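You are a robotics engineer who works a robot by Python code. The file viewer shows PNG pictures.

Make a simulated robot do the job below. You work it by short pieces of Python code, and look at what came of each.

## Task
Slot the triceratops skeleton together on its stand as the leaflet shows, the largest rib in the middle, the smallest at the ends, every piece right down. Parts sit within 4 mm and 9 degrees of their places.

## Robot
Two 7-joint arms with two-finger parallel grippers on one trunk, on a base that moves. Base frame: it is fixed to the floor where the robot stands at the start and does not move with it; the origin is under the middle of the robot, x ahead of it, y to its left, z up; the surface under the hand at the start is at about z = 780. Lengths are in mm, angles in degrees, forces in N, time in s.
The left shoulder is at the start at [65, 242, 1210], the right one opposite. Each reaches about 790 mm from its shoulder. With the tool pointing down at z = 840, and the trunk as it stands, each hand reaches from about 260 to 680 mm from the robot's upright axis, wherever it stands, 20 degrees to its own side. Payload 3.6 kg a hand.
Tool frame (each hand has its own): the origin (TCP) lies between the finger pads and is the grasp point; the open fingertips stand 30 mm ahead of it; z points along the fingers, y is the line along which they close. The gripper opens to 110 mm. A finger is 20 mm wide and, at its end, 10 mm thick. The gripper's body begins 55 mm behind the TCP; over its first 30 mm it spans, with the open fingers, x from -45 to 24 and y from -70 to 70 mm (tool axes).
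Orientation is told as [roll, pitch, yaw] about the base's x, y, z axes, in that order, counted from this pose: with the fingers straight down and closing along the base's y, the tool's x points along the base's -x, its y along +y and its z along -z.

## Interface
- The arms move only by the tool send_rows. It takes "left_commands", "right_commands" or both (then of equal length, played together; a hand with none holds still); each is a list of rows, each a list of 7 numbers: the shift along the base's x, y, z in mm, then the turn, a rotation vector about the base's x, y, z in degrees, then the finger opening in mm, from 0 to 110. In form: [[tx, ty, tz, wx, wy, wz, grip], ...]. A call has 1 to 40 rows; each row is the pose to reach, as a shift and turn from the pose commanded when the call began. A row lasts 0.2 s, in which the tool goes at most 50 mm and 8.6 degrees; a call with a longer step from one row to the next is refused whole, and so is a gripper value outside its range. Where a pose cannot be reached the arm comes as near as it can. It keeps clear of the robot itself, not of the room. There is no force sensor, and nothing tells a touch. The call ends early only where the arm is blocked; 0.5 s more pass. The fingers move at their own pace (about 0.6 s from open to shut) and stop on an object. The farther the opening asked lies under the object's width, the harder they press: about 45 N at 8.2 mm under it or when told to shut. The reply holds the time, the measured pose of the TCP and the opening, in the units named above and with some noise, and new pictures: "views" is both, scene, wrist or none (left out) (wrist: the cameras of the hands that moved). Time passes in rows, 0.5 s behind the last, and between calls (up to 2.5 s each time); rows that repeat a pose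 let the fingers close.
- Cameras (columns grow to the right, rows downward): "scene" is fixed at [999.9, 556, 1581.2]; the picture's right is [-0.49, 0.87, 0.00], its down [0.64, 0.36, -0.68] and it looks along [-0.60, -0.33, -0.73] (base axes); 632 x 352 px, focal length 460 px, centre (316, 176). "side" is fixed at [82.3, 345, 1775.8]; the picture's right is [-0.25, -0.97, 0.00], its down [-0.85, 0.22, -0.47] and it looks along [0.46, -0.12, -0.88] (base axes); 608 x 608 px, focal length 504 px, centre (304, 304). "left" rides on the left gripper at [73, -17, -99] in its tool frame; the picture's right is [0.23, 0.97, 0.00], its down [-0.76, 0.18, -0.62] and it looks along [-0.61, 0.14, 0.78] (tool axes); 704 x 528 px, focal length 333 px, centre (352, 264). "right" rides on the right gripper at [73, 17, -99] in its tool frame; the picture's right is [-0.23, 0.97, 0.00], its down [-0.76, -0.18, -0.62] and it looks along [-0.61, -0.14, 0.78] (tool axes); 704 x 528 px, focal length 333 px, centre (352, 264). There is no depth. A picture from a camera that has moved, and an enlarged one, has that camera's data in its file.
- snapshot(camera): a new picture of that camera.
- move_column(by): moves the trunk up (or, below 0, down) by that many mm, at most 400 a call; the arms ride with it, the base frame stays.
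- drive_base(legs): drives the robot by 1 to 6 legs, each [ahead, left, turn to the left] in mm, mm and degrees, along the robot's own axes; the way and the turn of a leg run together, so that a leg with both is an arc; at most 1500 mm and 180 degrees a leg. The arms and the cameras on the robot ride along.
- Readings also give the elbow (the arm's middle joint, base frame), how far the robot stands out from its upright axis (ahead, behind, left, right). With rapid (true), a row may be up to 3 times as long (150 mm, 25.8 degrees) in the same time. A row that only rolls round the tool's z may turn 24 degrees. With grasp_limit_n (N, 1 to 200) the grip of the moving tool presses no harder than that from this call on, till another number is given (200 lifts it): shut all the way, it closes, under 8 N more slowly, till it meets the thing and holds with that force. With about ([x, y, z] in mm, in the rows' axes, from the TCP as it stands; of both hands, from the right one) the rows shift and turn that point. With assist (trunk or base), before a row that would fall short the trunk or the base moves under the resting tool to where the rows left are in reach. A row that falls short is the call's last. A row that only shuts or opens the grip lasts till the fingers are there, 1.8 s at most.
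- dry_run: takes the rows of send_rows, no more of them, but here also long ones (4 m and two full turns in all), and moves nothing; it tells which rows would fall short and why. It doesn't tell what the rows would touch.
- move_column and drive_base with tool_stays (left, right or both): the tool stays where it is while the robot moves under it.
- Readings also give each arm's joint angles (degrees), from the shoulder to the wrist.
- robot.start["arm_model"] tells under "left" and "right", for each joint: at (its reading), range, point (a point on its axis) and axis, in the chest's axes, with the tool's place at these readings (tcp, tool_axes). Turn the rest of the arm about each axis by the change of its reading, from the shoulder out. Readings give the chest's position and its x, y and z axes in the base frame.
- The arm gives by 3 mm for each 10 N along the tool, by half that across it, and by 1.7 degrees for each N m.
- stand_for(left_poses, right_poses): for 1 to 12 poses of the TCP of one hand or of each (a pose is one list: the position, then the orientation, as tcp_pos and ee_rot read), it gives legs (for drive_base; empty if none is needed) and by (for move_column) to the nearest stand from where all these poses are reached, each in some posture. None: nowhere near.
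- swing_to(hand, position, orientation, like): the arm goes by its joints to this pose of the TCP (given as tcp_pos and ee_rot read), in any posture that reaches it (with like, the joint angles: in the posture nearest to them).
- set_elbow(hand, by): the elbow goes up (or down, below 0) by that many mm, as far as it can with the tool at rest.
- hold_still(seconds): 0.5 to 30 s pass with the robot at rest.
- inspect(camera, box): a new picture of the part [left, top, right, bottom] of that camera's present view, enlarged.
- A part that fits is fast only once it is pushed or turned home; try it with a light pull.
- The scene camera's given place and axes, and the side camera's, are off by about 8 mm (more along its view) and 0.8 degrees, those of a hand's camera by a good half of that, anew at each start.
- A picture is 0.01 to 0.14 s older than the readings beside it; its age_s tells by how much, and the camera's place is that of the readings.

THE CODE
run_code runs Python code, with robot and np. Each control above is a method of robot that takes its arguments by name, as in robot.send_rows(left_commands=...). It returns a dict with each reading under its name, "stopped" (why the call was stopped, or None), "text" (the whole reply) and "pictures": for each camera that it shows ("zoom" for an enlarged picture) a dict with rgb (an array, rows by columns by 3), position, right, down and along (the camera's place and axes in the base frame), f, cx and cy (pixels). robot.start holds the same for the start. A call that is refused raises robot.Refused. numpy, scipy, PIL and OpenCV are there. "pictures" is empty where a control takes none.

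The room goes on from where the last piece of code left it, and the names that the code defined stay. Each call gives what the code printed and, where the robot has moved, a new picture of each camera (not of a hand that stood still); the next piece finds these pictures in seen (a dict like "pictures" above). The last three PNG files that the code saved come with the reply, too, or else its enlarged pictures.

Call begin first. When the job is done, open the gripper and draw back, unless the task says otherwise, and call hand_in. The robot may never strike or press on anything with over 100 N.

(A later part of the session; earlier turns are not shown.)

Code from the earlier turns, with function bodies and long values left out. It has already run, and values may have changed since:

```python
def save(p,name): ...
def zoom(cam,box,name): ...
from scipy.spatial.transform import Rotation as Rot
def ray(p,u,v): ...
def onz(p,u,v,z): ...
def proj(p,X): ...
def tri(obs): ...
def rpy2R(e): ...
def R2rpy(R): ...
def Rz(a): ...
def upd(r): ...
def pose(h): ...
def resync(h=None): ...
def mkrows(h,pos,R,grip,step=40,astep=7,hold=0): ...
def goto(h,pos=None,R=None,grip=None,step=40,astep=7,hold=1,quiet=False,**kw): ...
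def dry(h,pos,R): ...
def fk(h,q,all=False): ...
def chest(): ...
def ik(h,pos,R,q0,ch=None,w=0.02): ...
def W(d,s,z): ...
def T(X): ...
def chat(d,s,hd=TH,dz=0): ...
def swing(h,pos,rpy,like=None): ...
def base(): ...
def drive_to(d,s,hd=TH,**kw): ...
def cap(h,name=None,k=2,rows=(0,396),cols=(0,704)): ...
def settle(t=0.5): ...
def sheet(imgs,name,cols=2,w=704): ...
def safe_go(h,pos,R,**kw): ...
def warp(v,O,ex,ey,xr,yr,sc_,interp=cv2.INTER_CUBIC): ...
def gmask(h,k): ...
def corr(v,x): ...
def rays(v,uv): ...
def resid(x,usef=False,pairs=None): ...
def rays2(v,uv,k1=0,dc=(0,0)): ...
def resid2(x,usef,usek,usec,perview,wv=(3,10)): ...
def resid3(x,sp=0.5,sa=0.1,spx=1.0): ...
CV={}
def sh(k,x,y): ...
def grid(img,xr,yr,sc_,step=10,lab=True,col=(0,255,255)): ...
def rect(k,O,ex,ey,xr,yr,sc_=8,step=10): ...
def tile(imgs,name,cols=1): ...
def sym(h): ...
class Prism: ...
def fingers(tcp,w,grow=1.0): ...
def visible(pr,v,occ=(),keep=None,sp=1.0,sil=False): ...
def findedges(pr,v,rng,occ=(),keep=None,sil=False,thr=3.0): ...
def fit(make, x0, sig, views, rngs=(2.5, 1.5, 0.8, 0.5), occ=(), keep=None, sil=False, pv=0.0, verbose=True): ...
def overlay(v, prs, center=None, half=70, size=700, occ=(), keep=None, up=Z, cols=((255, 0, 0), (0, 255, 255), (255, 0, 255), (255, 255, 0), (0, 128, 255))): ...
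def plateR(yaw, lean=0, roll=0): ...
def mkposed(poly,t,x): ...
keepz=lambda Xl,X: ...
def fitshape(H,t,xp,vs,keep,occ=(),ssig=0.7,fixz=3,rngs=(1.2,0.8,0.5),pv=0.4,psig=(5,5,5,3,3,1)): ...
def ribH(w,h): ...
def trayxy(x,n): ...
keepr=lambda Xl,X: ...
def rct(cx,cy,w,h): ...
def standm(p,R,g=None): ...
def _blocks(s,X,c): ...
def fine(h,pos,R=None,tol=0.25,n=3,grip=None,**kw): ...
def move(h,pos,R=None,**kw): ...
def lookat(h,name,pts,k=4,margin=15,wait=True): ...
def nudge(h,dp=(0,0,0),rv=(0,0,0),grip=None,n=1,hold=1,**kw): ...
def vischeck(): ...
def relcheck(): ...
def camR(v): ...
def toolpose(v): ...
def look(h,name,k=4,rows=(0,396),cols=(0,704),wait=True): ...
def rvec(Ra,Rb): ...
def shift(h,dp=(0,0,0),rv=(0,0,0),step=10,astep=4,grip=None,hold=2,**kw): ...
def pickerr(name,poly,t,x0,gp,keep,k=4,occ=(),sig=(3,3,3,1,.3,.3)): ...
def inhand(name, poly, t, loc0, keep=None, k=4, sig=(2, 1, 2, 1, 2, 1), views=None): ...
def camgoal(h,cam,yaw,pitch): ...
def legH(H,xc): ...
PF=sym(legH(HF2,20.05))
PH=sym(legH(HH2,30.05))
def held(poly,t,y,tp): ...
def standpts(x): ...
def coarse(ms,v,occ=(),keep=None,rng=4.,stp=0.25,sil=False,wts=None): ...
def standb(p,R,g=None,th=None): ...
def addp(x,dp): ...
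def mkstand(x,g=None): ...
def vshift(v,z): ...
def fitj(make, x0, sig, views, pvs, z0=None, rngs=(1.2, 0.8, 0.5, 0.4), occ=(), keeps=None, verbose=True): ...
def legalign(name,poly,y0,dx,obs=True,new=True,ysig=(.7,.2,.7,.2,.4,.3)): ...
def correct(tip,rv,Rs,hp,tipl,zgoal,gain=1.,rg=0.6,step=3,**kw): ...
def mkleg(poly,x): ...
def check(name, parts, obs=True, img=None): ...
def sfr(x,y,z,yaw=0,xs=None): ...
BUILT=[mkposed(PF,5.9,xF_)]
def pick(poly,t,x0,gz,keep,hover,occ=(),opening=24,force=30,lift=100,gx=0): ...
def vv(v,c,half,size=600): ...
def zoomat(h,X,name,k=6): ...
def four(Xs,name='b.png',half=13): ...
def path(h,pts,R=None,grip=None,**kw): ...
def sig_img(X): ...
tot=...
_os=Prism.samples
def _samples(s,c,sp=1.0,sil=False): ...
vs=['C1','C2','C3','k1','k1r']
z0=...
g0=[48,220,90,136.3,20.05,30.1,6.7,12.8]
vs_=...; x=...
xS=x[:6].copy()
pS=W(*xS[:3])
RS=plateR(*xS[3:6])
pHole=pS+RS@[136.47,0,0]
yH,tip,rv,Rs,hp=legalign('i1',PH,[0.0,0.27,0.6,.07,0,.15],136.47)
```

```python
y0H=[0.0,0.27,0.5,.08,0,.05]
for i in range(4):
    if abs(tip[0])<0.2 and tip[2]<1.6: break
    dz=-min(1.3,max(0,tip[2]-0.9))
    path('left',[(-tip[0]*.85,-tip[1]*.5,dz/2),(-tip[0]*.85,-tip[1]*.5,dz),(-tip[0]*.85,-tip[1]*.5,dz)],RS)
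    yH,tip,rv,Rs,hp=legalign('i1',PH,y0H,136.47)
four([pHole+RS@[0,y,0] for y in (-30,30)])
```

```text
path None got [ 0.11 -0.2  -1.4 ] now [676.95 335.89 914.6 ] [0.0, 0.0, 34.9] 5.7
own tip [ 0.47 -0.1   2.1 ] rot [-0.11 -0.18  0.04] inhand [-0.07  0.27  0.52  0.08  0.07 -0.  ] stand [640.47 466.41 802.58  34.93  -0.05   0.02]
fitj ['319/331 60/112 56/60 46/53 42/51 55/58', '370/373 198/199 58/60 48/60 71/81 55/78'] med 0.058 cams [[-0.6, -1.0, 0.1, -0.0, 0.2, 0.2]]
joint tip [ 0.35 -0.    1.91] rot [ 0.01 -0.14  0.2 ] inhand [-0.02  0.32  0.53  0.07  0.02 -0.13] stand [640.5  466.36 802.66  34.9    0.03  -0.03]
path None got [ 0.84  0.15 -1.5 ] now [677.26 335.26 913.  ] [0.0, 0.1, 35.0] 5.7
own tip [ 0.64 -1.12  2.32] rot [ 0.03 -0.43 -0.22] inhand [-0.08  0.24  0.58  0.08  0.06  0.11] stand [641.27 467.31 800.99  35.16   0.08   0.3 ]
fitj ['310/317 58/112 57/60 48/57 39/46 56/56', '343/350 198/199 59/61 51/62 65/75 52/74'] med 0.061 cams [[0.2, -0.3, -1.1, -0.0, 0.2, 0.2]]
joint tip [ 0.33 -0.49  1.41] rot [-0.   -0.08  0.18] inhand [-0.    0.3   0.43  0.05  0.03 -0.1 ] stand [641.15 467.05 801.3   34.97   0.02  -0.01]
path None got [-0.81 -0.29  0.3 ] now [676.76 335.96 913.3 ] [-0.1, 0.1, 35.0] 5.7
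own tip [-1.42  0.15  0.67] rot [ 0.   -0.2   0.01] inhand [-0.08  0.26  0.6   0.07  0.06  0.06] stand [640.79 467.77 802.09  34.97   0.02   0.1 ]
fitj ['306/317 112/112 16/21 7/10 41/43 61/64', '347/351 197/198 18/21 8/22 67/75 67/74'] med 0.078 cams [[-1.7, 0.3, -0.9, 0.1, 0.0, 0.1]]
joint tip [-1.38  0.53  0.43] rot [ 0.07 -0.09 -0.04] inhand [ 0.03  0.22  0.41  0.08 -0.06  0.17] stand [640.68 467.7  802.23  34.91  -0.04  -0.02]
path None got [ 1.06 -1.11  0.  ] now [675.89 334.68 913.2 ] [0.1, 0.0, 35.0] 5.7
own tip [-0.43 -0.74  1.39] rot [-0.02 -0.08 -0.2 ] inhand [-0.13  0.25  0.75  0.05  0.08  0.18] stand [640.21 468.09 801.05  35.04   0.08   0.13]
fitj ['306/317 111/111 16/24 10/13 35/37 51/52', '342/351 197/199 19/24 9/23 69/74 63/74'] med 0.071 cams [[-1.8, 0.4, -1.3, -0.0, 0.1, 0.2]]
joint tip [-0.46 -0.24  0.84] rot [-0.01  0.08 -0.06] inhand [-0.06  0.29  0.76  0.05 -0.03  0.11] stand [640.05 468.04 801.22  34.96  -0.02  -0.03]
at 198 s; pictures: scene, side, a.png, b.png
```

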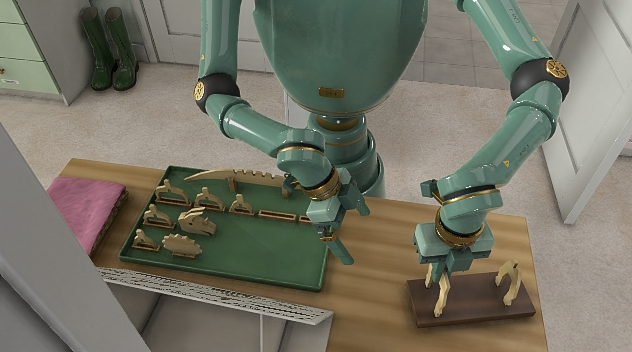

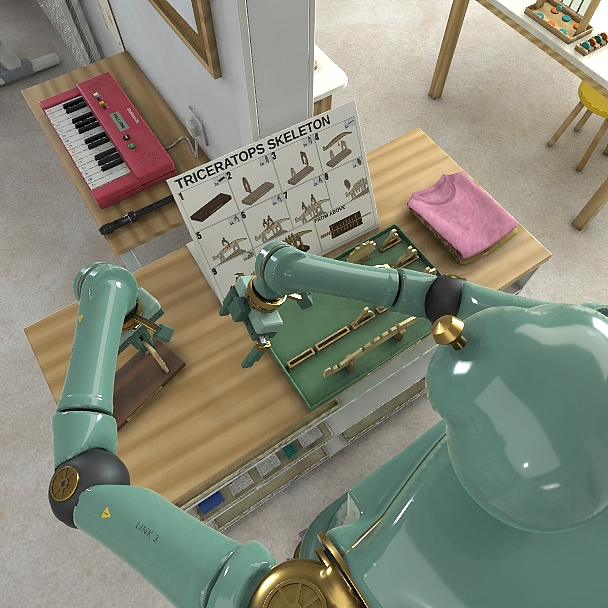

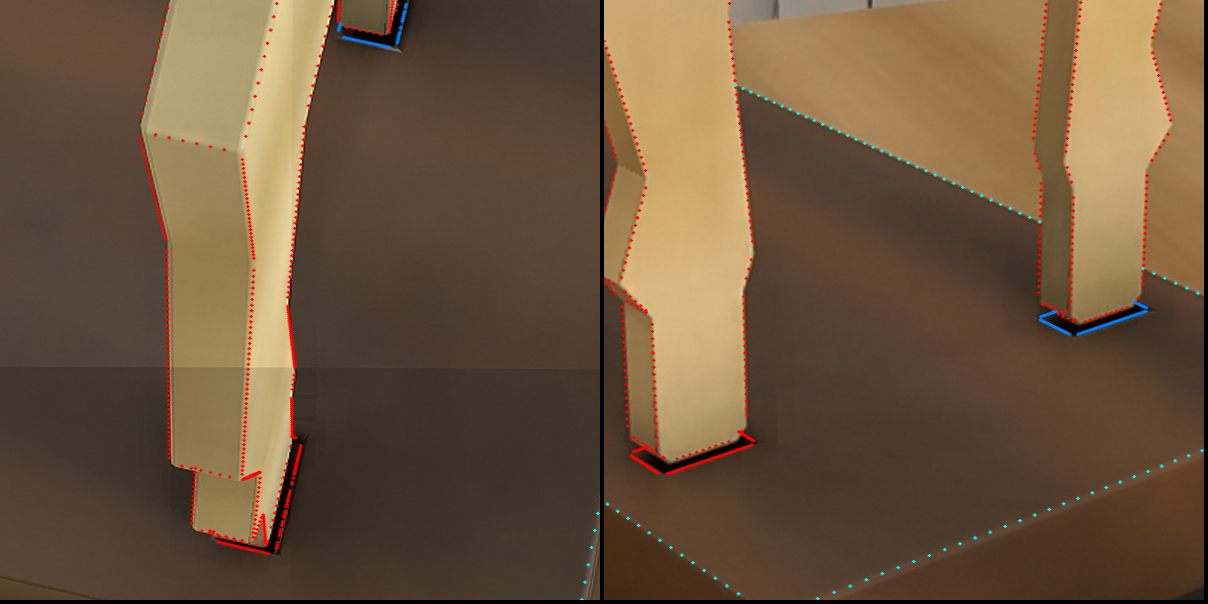

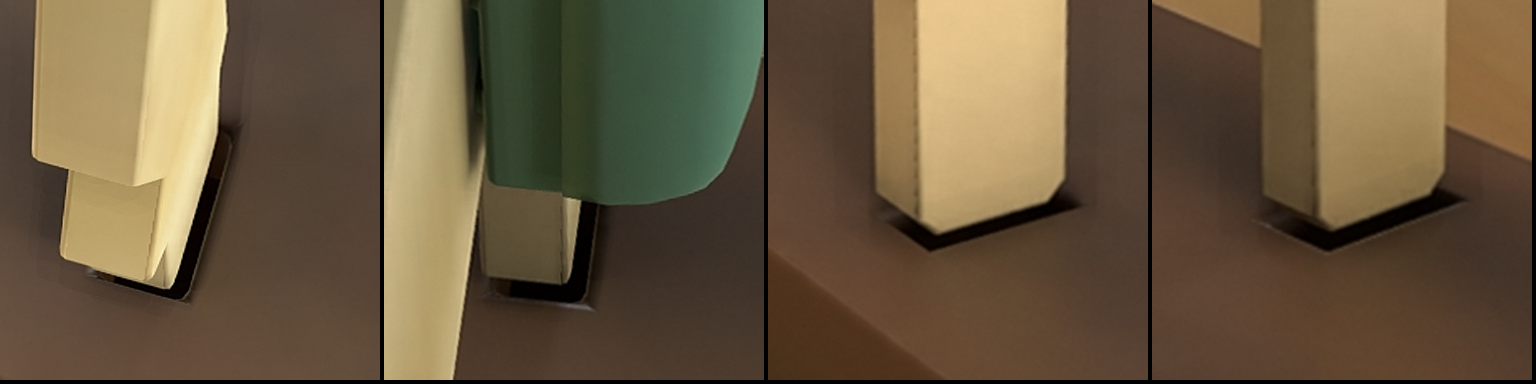

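```python
def peck(measure,tip,zin=-1.3,up=5.,over=2.6,n=6,gain=(1,.7),first=(0,0)):
    path('left',[(first[0],first[1],(up-tip[2])*k/3) for k in (1,2,3,3)],RS)
    for i in range(n):
        tot=up+over
        path('left',[(0,0,-tot*k/6) for k in (1,2,3,4,5,6,6)],RS)
        tip,rv=measure()
        if tip[2]<zin: print('IN after',i+1); return tip,rv
        ex_,ey_=-tip[0]*gain[0],-tip[1]*gain[1]; rz=-rv[2]*.6 if abs(rv[2])>.3 else 0
        path('left',[(0,0,tot/3),(0,0,2*tot/3),(ex_,ey_,tot,0,0,rz),(ex_,ey_,tot,0,0,rz)],RS)
    return None,None
def mH():
    y,tip,rv,Rs,hp=legalign('i1',PH,y0H,136.47); return tip,rv
tip,rv=peck(mH,tip,first=(0.2,0))
```

```text
path None got [-0.15  2.06  5.1 ] now [677.76 335.18 918.3 ] [-0.1, 0.0, 35.0] 5.7
path None got [ 0.09 -0.92 -4.9 ] now [676.9  334.85 913.4 ] [0.1, 0.0, 34.8] 5.7
own tip [0.83 0.23 0.63] rot [ 0.08 -0.28 -0.14] inhand [-0.08  0.26  0.61  0.01  0.07  0.09] stand [640.77 467.05 802.88  35.02   0.08   0.31]
fitj ['299/320 92/111 56/60 17/18 42/42 20/25', '354/360 197/198 58/59 16/28 30/68 48/67'] med 0.078 cams [[-0.4, -0.4, -1.0, 0.1, 0.2, 0.2]]
joint tip [0.84 0.53 0.46] rot [ 0.06 -0.02  0.12] inhand [-0.    0.25  0.23 -0.01  0.04 -0.04] stand [640.75 467.1  802.86  34.89   0.04   0.07]
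path None got [-0.94  0.05  2.3 ] now [676.66 335.68 915.7 ] [0.0, 0.0, 35.0] 5.7
path None got [ 0.44 -0.07 -2.  ] now [676.72 335.24 913.7 ] [0.0, 0.0, 34.9] 5.7
own tip [ 0.58 -1.26  2.22] rot [-0.2  -0.14 -0.07] inhand [-0.2   0.26  0.63  0.01  0.19  0.09] stand [640.9  468.17 800.18  34.9   -0.01   0.14]
fitj ['303/311 77/112 16/20 7/15 38/48 56/56', '340/343 197/198 18/21 10/21 68/73 60/72'] med 0.082 cams [[-1.8, 0.3, -1.7, -0.1, 0.1, 0.1]]
joint tip [ 0.43 -0.72  1.25] rot [0.05 0.05 0.06] inhand [-0.12  0.34  0.96  0.   -0.02 -0.01] stand [640.77 468.08 800.39  34.87   0.02  -0.04]
path None got [0.29 0.77 4.4 ] now [677.51 335.06 918.1 ] [0.0, 0.0, 34.9] 5.7
path None got [-0.84 -0.15 -4.1 ] now [677.14 335.83 914.  ] [0.1, 0.0, 34.9] 5.7
own tip [-0.38 -0.47  1.02] rot [-0.24  0.04 -0.06] inhand [-0.14  0.27  0.66 -0.01  0.11  0.08] stand [640.53 467.33 801.13  34.87  -0.07   0.04]
fitj ['296/309 112/112 18/21 10/14 36/36 50/51', '341/345 194/197 19/21 10/21 68/73 57/73'] med 0.068 cams [[-1.8, -0.2, -1.4, 0.0, 0.1, 0.1]]
joint tip [-0.41 -0.14  0.79] rot [-0.01  0.12 -0.01] inhand [-0.02  0.28  0.65 -0.02 -0.08  0.05] stand [640.5  467.32 801.19  34.84  -0.03  -0.04]
path None got [ 0.52 -0.48  2.2 ] now [676.81 335.2  916.2 ] [0.1, 0.0, 35.1] 5.7
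path None got [-0.3   0.45 -3.5 ] now [677.17 335.61 912.7 ] [0.0, 0.1, 34.9] 5.7
own tip [ 0.35  0.31 -0.06] rot [-0.03  0.22  0.  ] inhand [-0.1   0.27  0.6  -0.01  0.09  0.07] stand [641.13 467.2  803.32  34.83   0.15  -0.13]
fitj ['321/330 88/111 55/60 9/11 34/48 39/61', '378/383 162/199 59/61 11/24 54/67 43/68'] med 0.079 cams [[-0.6, -1.1, 0.2, 0.1, 0.1, 0.1]]
joint tip [0.28 0.91 0.03] rot [-0.04  0.28  0.24] inhand [ 0.07  0.27  0.32 -0.02 -0.07 -0.  ] stand [641.08 467.14 803.41  34.66  -0.02  -0.18]
path None got [ 0.16 -1.7   3.9 ] now [675.58 335.   916.6 ] [0.1, -0.1, 34.9] 5.7
path None got [ 0.68  0.62 -4.7 ] now [676.36 334.51 911.9 ] [0.1, -0.1, 34.9] 5.7
own tip [ 0.51 -1.14  2.02] rot [-0.14 -0.02  0.02] inhand [-0.09  0.27  0.57 -0.02  0.09  0.06] stand [641.08 468.3  800.77  34.89  -0.09   0.02]
fitj ['313/320 77/112 4/7 6/6 27/41 56/56', '345/351 196/197 6/8 5/10 68/73 54/72'] med 0.075 cams [[-1.3, 0.2, -1.1, -0.1, 0.2, 0.0]]
joint tip [ 0.37 -0.84  1.2 ] rot [0.01 0.07 0.14] inhand [-0.13  0.36  0.98 -0.01  0.02 -0.04] stand [641.04 468.22 800.94  34.86  -0.01  -0.08]
path None got [-0.7  -0.12  4.6 ] now [676.02 335.06 916.5 ] [0.1, -0.1, 34.9] 5.7
path None got [-0.34  0.73 -3.9 ] now [676.63 335.58 912.6 ] [0.2, 0.0, 34.9] 5.7
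own tip [-0.34 -0.18  0.87] rot [-0.31  0.06 -0.1 ] inhand [-0.15  0.27  0.76  0.01  0.15  0.15] stand [640.69 467.21 801.1   34.92  -0.08   0.05]
fitj ['300/309 110/112 15/21 8/17 40/40 48/49', '343/345 196/198 20/22 8/22 66/73 55/73'] med 0.068 cams [[-1.1, -0.7, -1.5, -0.0, 0.1, 0.1]]
joint tip [-0.41  0.16  0.76] rot [-0.06  0.18  0.03] inhand [ 0.01  0.29  0.61 -0.03 -0.05  0.05] stand [640.65 467.21 801.16  34.89  -0.04  -0.04]
path None got [0.82 0.65 4.7 ] now [677.57 334.93 917.3 ] [0.1, -0.2, 34.9] 5.7
at 217 s; pictures: scene, left, side, a.png
```

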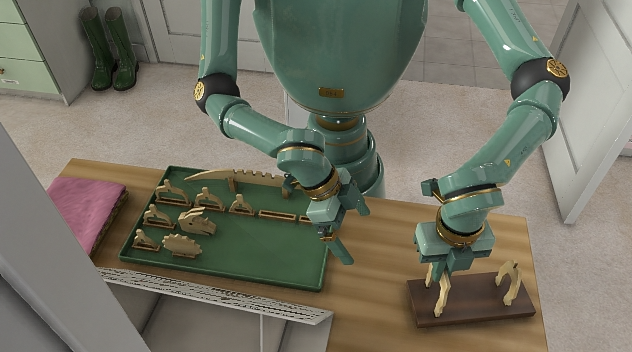

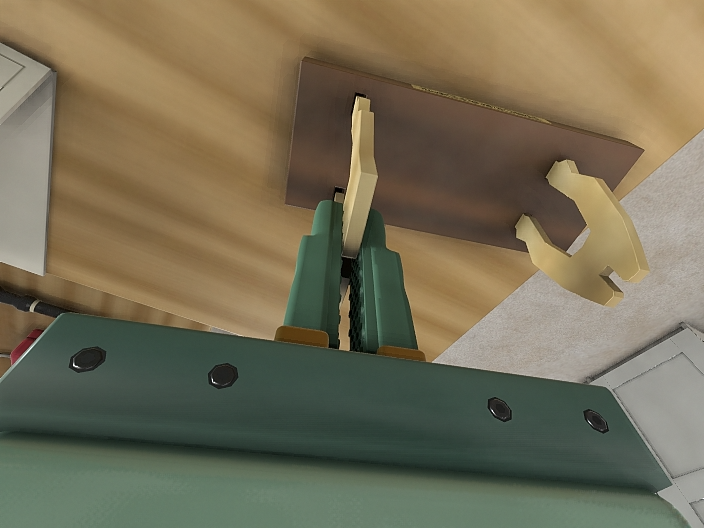

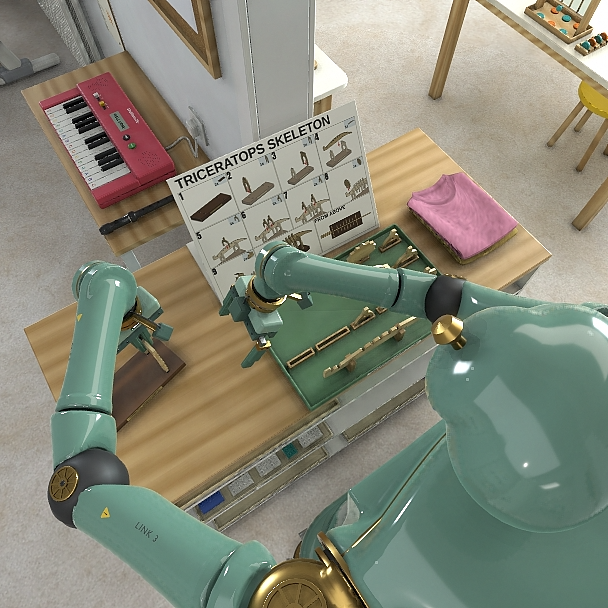

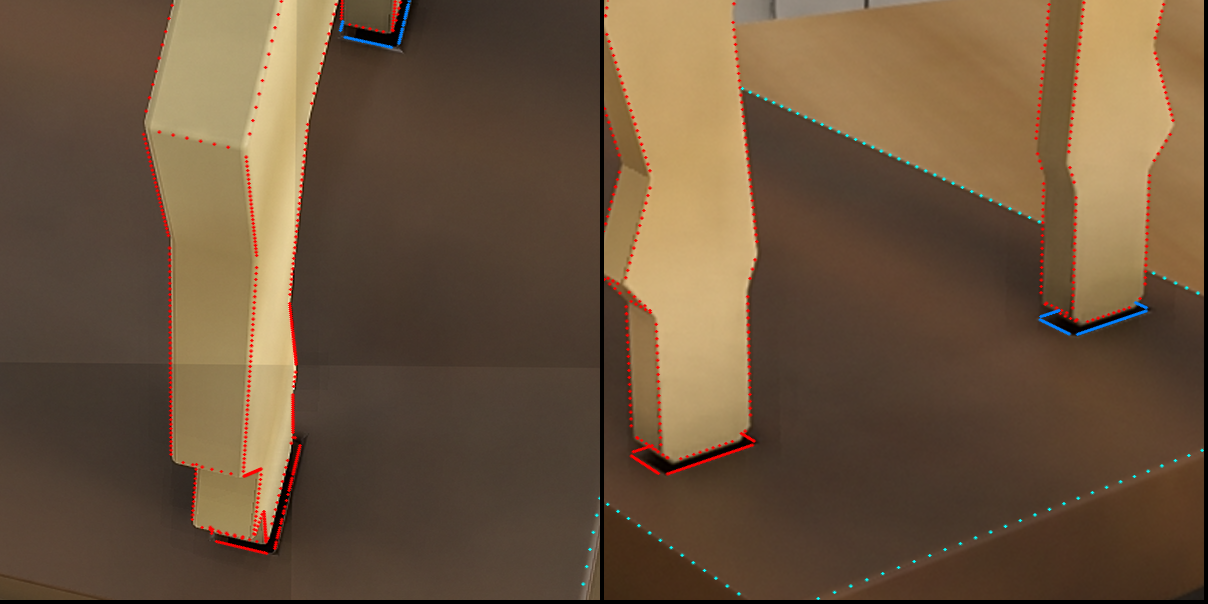

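```python
def rot_about(h,X,rv,dp=(0,0,0),n=4):
    arm=np.array(X)-pose(h)[0]; rows=[]
    for k in list(range(1,n+1))+[n]:
        r=np.array(rv)*k/n; rows.append(np.r_[np.array(dp)*k/n+arm-Rot.from_rotvec(r,degrees=True).apply(arm),r])
    path(h,rows)
rot_about('left',pose('left')[0]-[0,0,109.8],RS@[0,4,0],RS@[-1.3,0,0])
tip,rv=mH()
path('left',[((-1.1-tip[0])*min(1,k/3),-tip[1]*.7*min(1,k/3),-(tip[2]+1.9)*k/6) for k in (1,2,3,4,5,6,6)],RS)
tip,rv=mH()
four([pHole+RS@[0,y,0] for y in (-30,30)])
```

```text
path None got [ 2.3 -5.4 -0.1] now [677.93 329.08 917.2 ] [4.1, 0.1, 35.0] 5.7
own tip [-1.67  0.05  5.13] rot [-0.07  3.83 -0.09] inhand [-0.08  0.28  0.54 -0.01  0.11  0.02] stand [640.93 467.32 800.56  35.05   0.07   0.24]
fitj ['326/332 111/113 7/8 6/13 45/45 59/59', '345/352 200/201 6/9 10/11 68/112 54/112'] med 0.071 cams [[-0.8, 0.5, -2.2, -0.2, 0.3, 0.0]]
joint tip [-1.71 -0.35  5.64] rot [-0.11  3.96  0.05] inhand [-0.08  0.32  0.66  0.    0.14 -0.04] stand [641.43 467.44 799.6   34.97   0.07   0.1 ]
path None got [-0.66  1.32 -4.2 ] now [679.09 329.94 913.1 ] [4.3, 0.2, 35.0] 5.7
own tip [-1.62 -0.19  0.9 ] rot [-0.27  4.21 -0.22] inhand [-0.07  0.25  0.74  0.    0.07  0.27] stand [640.58 468.28 802.55  34.97  -0.13   0.06]
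fitj ['312/322 112/112 14/21 4/7 36/37 55/58', '357/365 198/201 18/21 8/20 70/75 62/76'] med 0.074 cams [[-1.5, 0.2, -0.5, 0.1, 0.1, 0.1]]
joint tip [-1.76  0.07  0.56] rot [-0.17  4.32  0.03] inhand [-0.08  0.32  0.84 -0.03 -0.    0.05] stand [640.54 468.27 802.62  34.94  -0.11  -0.02]
at 221 s; pictures: scene, left, side, a.png, b.png
```

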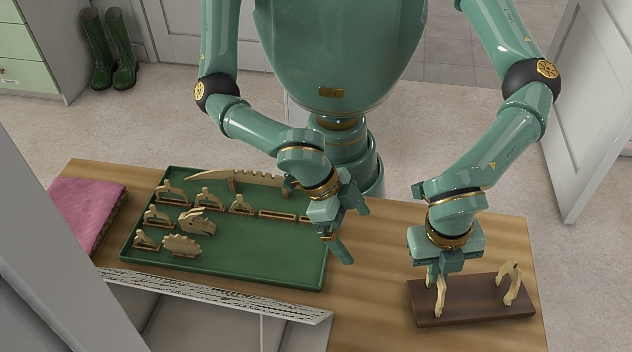

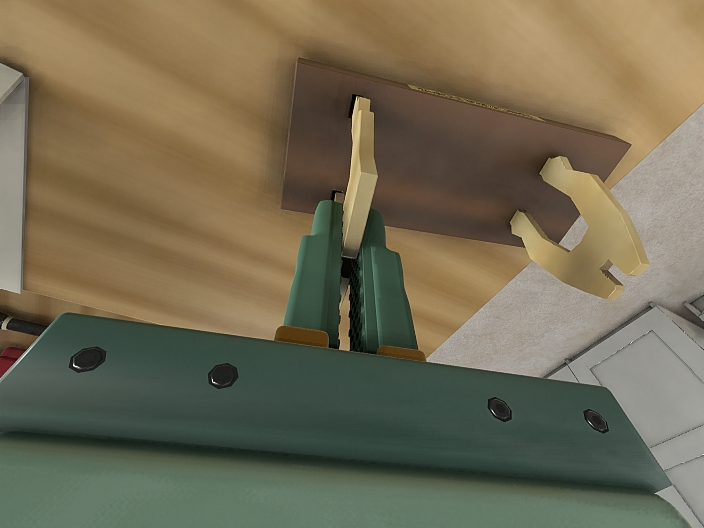

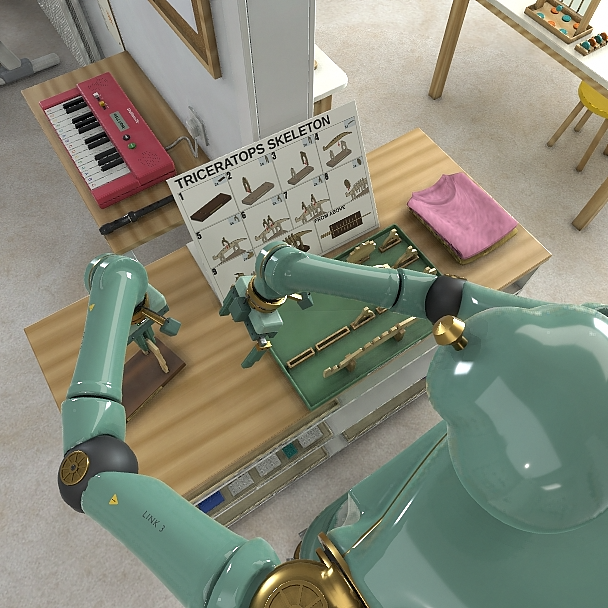

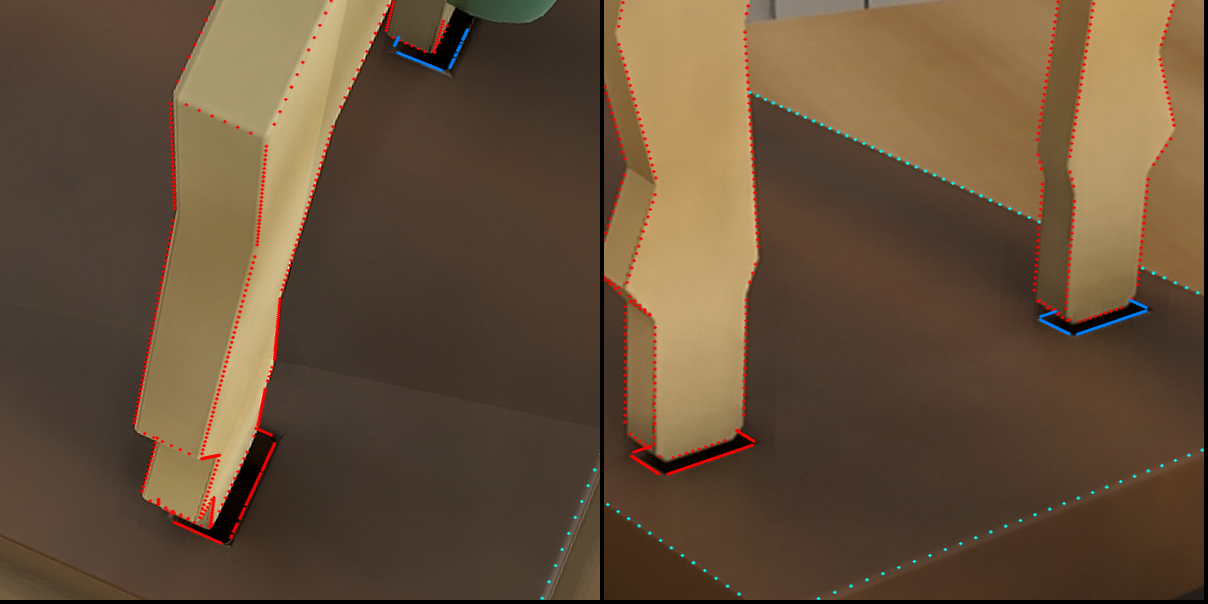

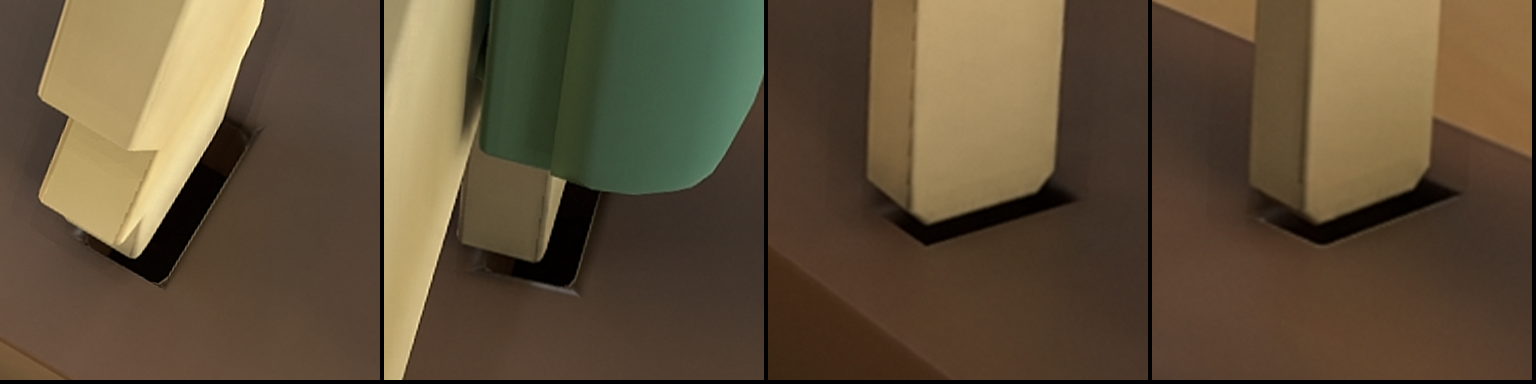

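```python
tot=0
for st in (2.5,1,1,1):
    n=int(st/0.5); path('left',[(0.5*k,0,0) for k in list(range(1,n+1))+[n]],RS); tot+=st
    tip,rv=mH()
    if tip[2]<-0.4 or tip[0]>0.2: break
print(tot)
four([pHole+RS@[0,y,0] for y in (-30,30)])
```

```text
path None got [ 2.54 -1.78 -0.5 ] now [678.05 327.02 912.6 ] [4.7, 0.0, 34.9] 5.8
own tip [-1.15 -0.    0.3 ] rot [-0.04  4.68 -0.55] inhand [-0.11  0.27  0.8  -0.19  0.1   0.37] stand [641.72 466.51 803.23  35.01   0.01   0.34]
fitj ['319/323 94/113 40/47 43/49 36/39 53/57', '365/368 198/202 43/48 44/50 68/73 69/73'] med 0.063 cams [[0.6, -1.4, -1.1, 0.2, 0.3, 0.1]]
joint tip [-1.3   0.05  0.44] rot [-0.09  4.91 -0.18] inhand [-0.08  0.28  0.35 -0.28  0.13  0.06] stand [641.71 466.51 803.21  34.96  -0.01   0.19]
path None got [ 0.61  0.18 -0.1 ] now [678.39 326.47 912.5 ] [4.9, 0.0, 34.9] 5.8
own tip [-0.82 -0.16  0.88] rot [-0.24  5.02 -0.27] inhand [-0.1   0.29  0.85 -0.24  0.1   0.37] stand [641.   466.44 802.07  34.88  -0.15   0.1 ]
fitj ['309/319 78/79 57/61 50/60 41/41 55/57', '363/367 198/200 58/61 53/62 67/73 59/73'] med 0.072 cams [[-1.2, -1.7, -1.0, 0.1, 0.1, 0.0]]
joint tip [-1.01  0.13  0.48] rot [-0.15  5.19 -0.03] inhand [-0.11  0.32  0.87 -0.28  0.04  0.18] stand [640.97 466.35 802.16  34.83  -0.12  -0.02]
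path None got [ 1.18 -0.58 -0.7 ] now [679.83 325.44 911.5 ] [4.7, 0.1, 35.0] 5.8
own tip [ 0.47  0.12 -0.79] rot [-0.34  4.8  -0.27] inhand [-0.18  0.28  1.   -0.17  0.21  0.31] stand [640.41 467.18 801.89  34.91  -0.04   0.01]
fitj ['302/313 77/77 17/22 13/16 40/40 57/59', '362/364 199/200 19/22 7/21 26/31 54/64'] med 0.074 cams [[-1.5, -1.3, -0.5, -0.0, 0.2, 0.0]]
joint tip [ 0.5   0.38 -0.42] rot [-0.16  4.83 -0.25] inhand [ 0.01  0.25  0.57 -0.18  0.    0.29] stand [640.39 467.18 801.9   34.9   -0.08  -0.01]
4.5
at 225 s; pictures: scene, side, a.png, b.png
```

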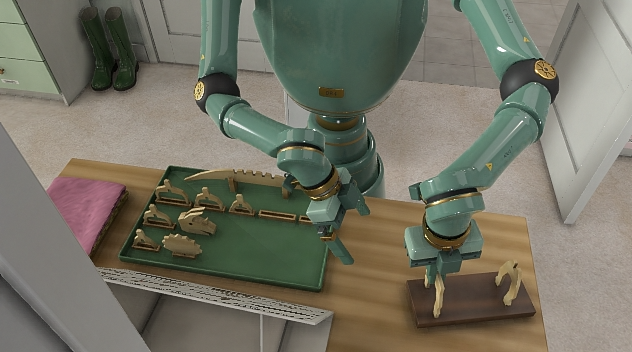

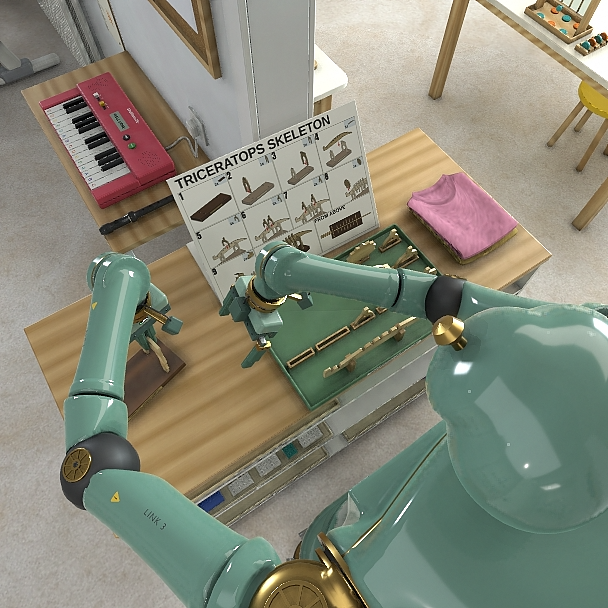

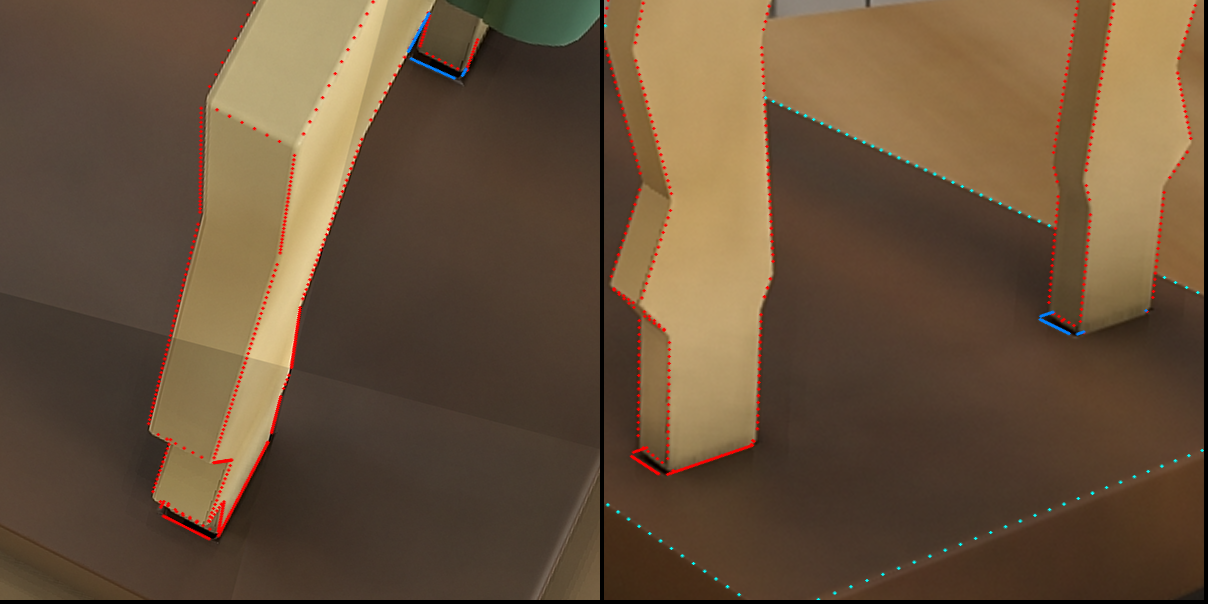

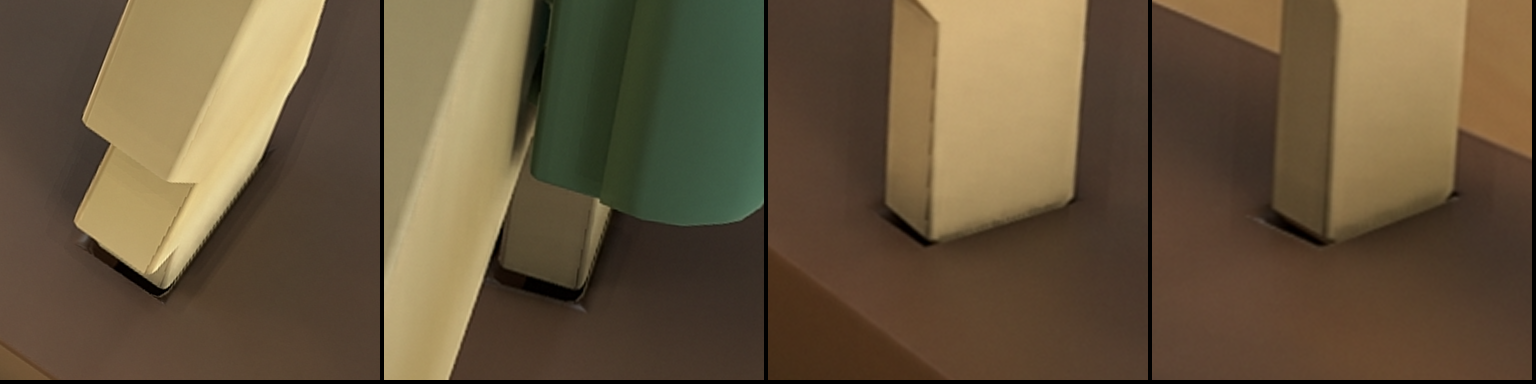

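```python
path('left',[(0,0,-1),(-.7,0,-2),(-1.5,0,-2.5),(-2,0,-2.5)],RS)
rot_about('left',pose('left')[0]+RS@[-109.8*np.sin(np.radians(4.3)),0,-109.5],RS@[0,-4.1,0],RS@[0,0,-1.5],n=6)
tip,rv=mH()
```

```text
path None got [-0.67 -0.26 -4.4 ] now [679.3  326.05 907.1 ] [4.4, -0.1, 34.9] 5.8
path None got [-3.6  6.8 -2. ] now [678.18 333.66 905.1 ] [0.2, -0.1, 34.8] 5.7
own tip [ 0.75  0.47 -7.5 ] rot [-0.36  0.29 -0.14] inhand [-0.15  0.28  0.85 -0.05  0.2   0.22] stand [640.46 466.49 802.64  34.8   -0.11  -0.04]
fitj ['287/290 93/112 50/60 50/53 19/19 19/19', '356/359 199/200 57/60 46/60 11/24 5/22'] med 0.063 cams [[0.6, -1.9, -1.4, -0.1, 0.2, 0.0]]
joint tip [ 0.67  0.22 -6.47] rot [-0.19  0.31 -0.  ] inhand [ 0.12  0.2  -0.04 -0.13  0.14  0.06] stand [640.53 466.49 802.64  34.82  -0.01   0.02]
at 228 s; pictures: scene, left, side, a.png
```

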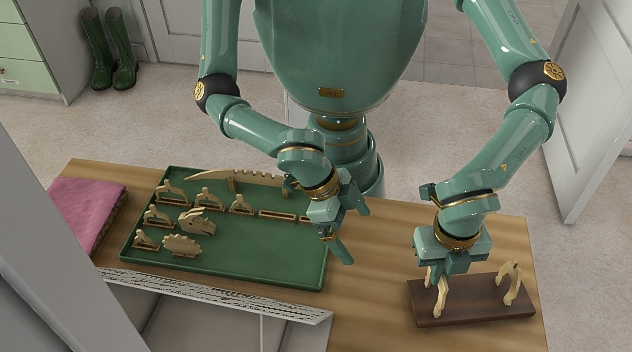

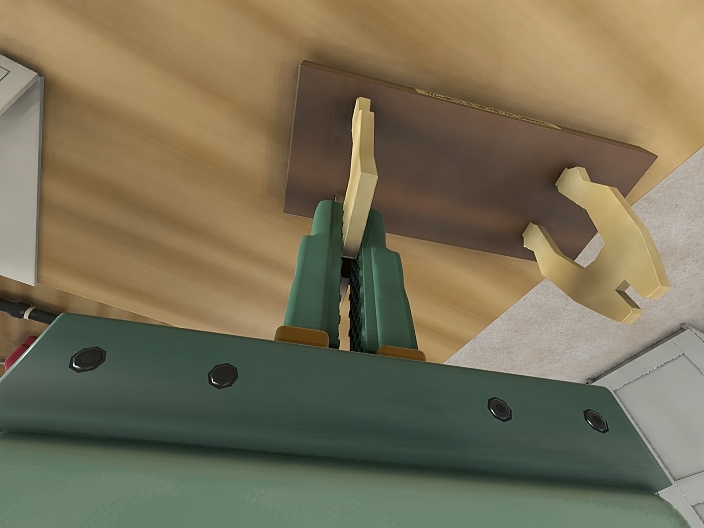

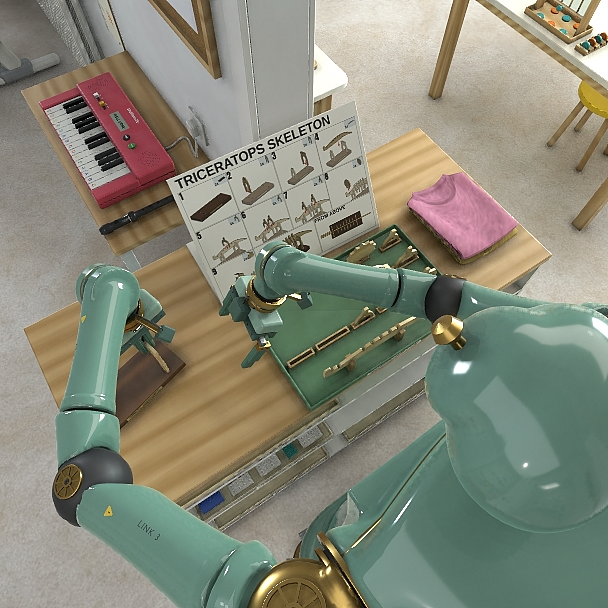

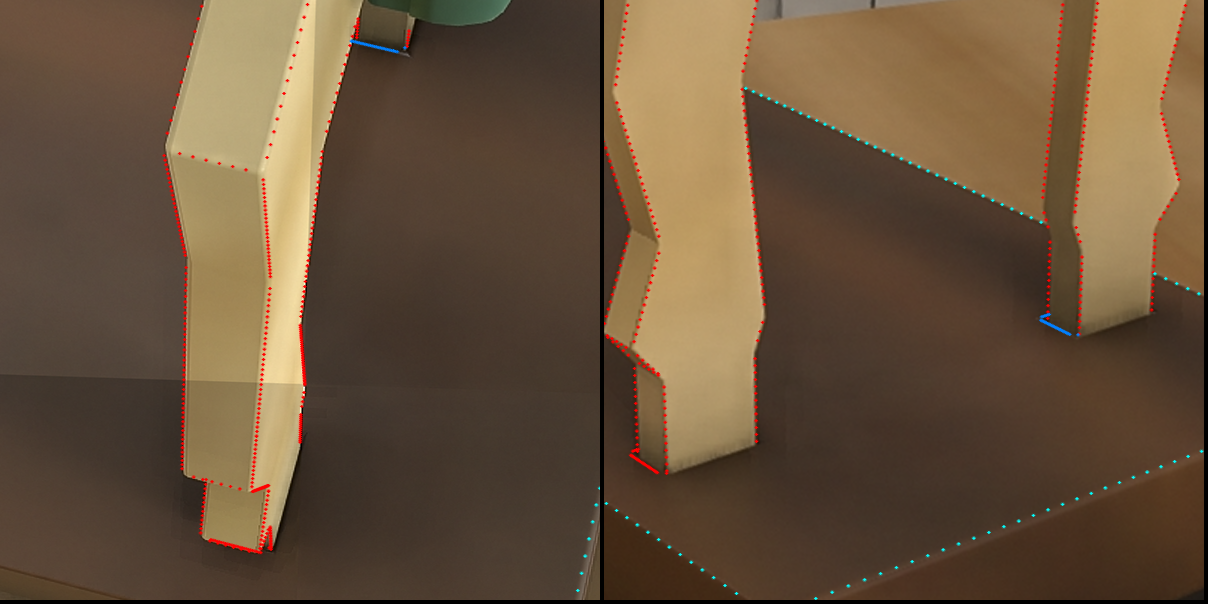

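```python
path('left',[(-.9*min(1,k/3),0,-11.5*k/8) for k in (1,2,3,4,5,6,7,8,8)],RS)
tip,rv=mH()
```

```text
path None got [-2.21 -0.89 -7.4 ] now [676.63 335.58 897.7 ] [0.0, 0.0, 34.9] 5.7
own tip [  0.71  -0.44 -15.55] rot [-0.09 -0.42 -0.38] inhand [-0.12  0.29  0.8   0.02  0.18  0.15] stand [640.31 466.28 802.65  35.19   0.03   0.25]
fitj ['251/262 74/89 50/59 49/55 38/38', '359/363 197/200 57/59 47/59 55/60 41/59'] med 0.061 cams [[1.5, -1.5, -1.8, -0.0, 0.1, 0.2]]
joint tip [  0.61  -0.33 -15.1 ] rot [-0.12 -0.15 -0.06] inhand [ 0.08  0.23  0.02 -0.07  0.14 -0.04] stand [640.33 466.34 802.55  35.06  -0.04   0.06]
at 231 s; pictures: scene, left, side, a.png
```

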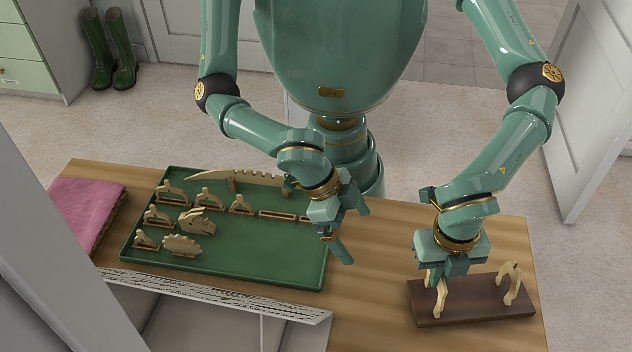

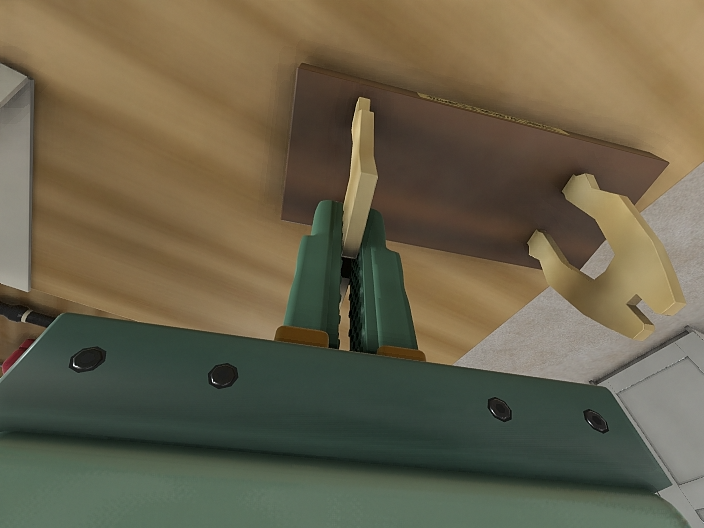

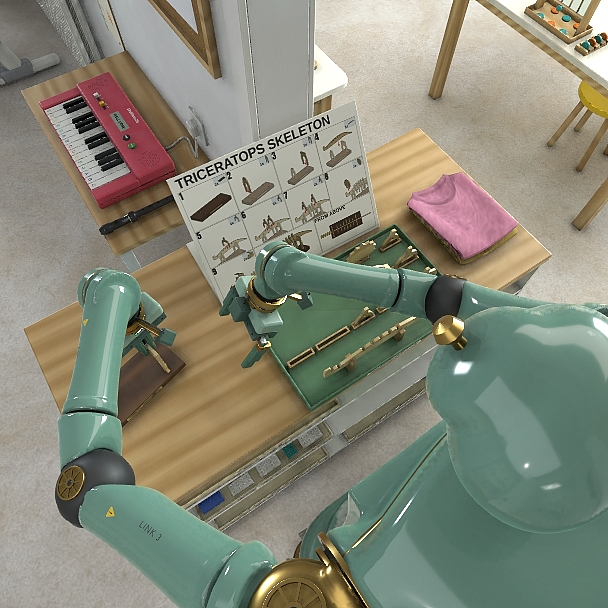

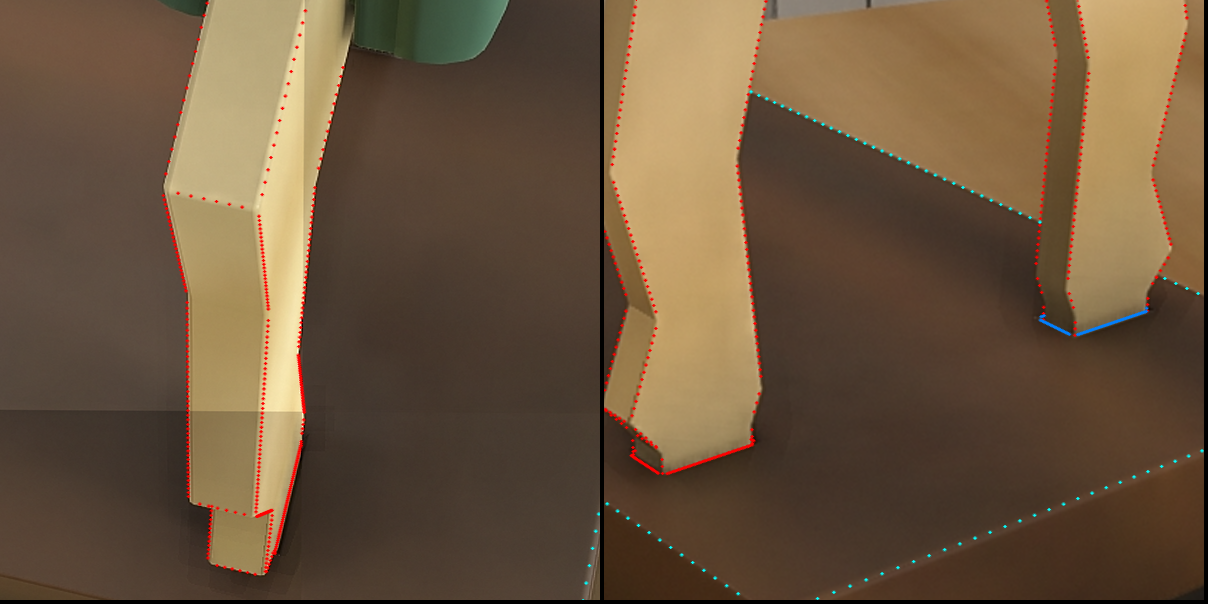

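```python
shift('left',[0,0,2.5],step=1.5)
shift('left',grip=12,hold=3); shift('left',grip=30,hold=2)
shift('left',[0,0,55],step=10)
move('left',pS+RS@[75,0,160])
x=check('k2',[(PF,5.9,sfr(0,0,94.1,90)),(PH,5.9,sfr(136.5,0,94.1,90))],img=(110,80))
```

```text
left cmd [0.  0.  2.5] got [-0.09  0.03  0.  ] now [676.54 335.62 897.8 ] [0.0, 0.0, 34.9] w 5.7
left cmd [0. 0. 0.] got [ 0.06 -0.13 -0.5 ] now [676.6  335.49 897.3 ] [0.0, 0.0, 34.9] w 11.9
left cmd [0. 0. 0.] got [-0.44 -0.06  0.4 ] now [676.15 335.44 897.7 ] [0.0, 0.0, 34.9] w 29.6
left cmd [ 0.  0. 55.] got [ 0.84 -0.93 54.2 ] now [676.99 334.5  951.9 ] [0.0, 0.0, 34.9] w 29.6
left [492.5 592.8 963. ] [-0.1  0.  34.8] w 29.6 err [0.83 0.64 0.38] [-0.08 -0.06 -0.1 ] q [78.6, 41.4, -68.8, 73.8, 112.7, -115.4, 82.8]
fitj ['100/119 48/60 45/46 55/61 42/43 440/505 486/577', '180/199 56/60 48/61 55/60 41/60 162/171 374/377'] med 0.065 cams [[0.9, 0.2, 1.5, 0.1, -0.1, -0.1], [0.4, -0.8, -1.8, -0.1, 0.1, 0.1]]
stand [640.54 466.66 802.56  34.87   0.    -0.01]
  part at [-0.38  0.16 93.83] rot [-0.11 -0.27  0.07]
  part at [136.79  -0.14  94.16] rot [0.04 0.14 0.15]
at 237 s; pictures: scene, left, side, a.png
```

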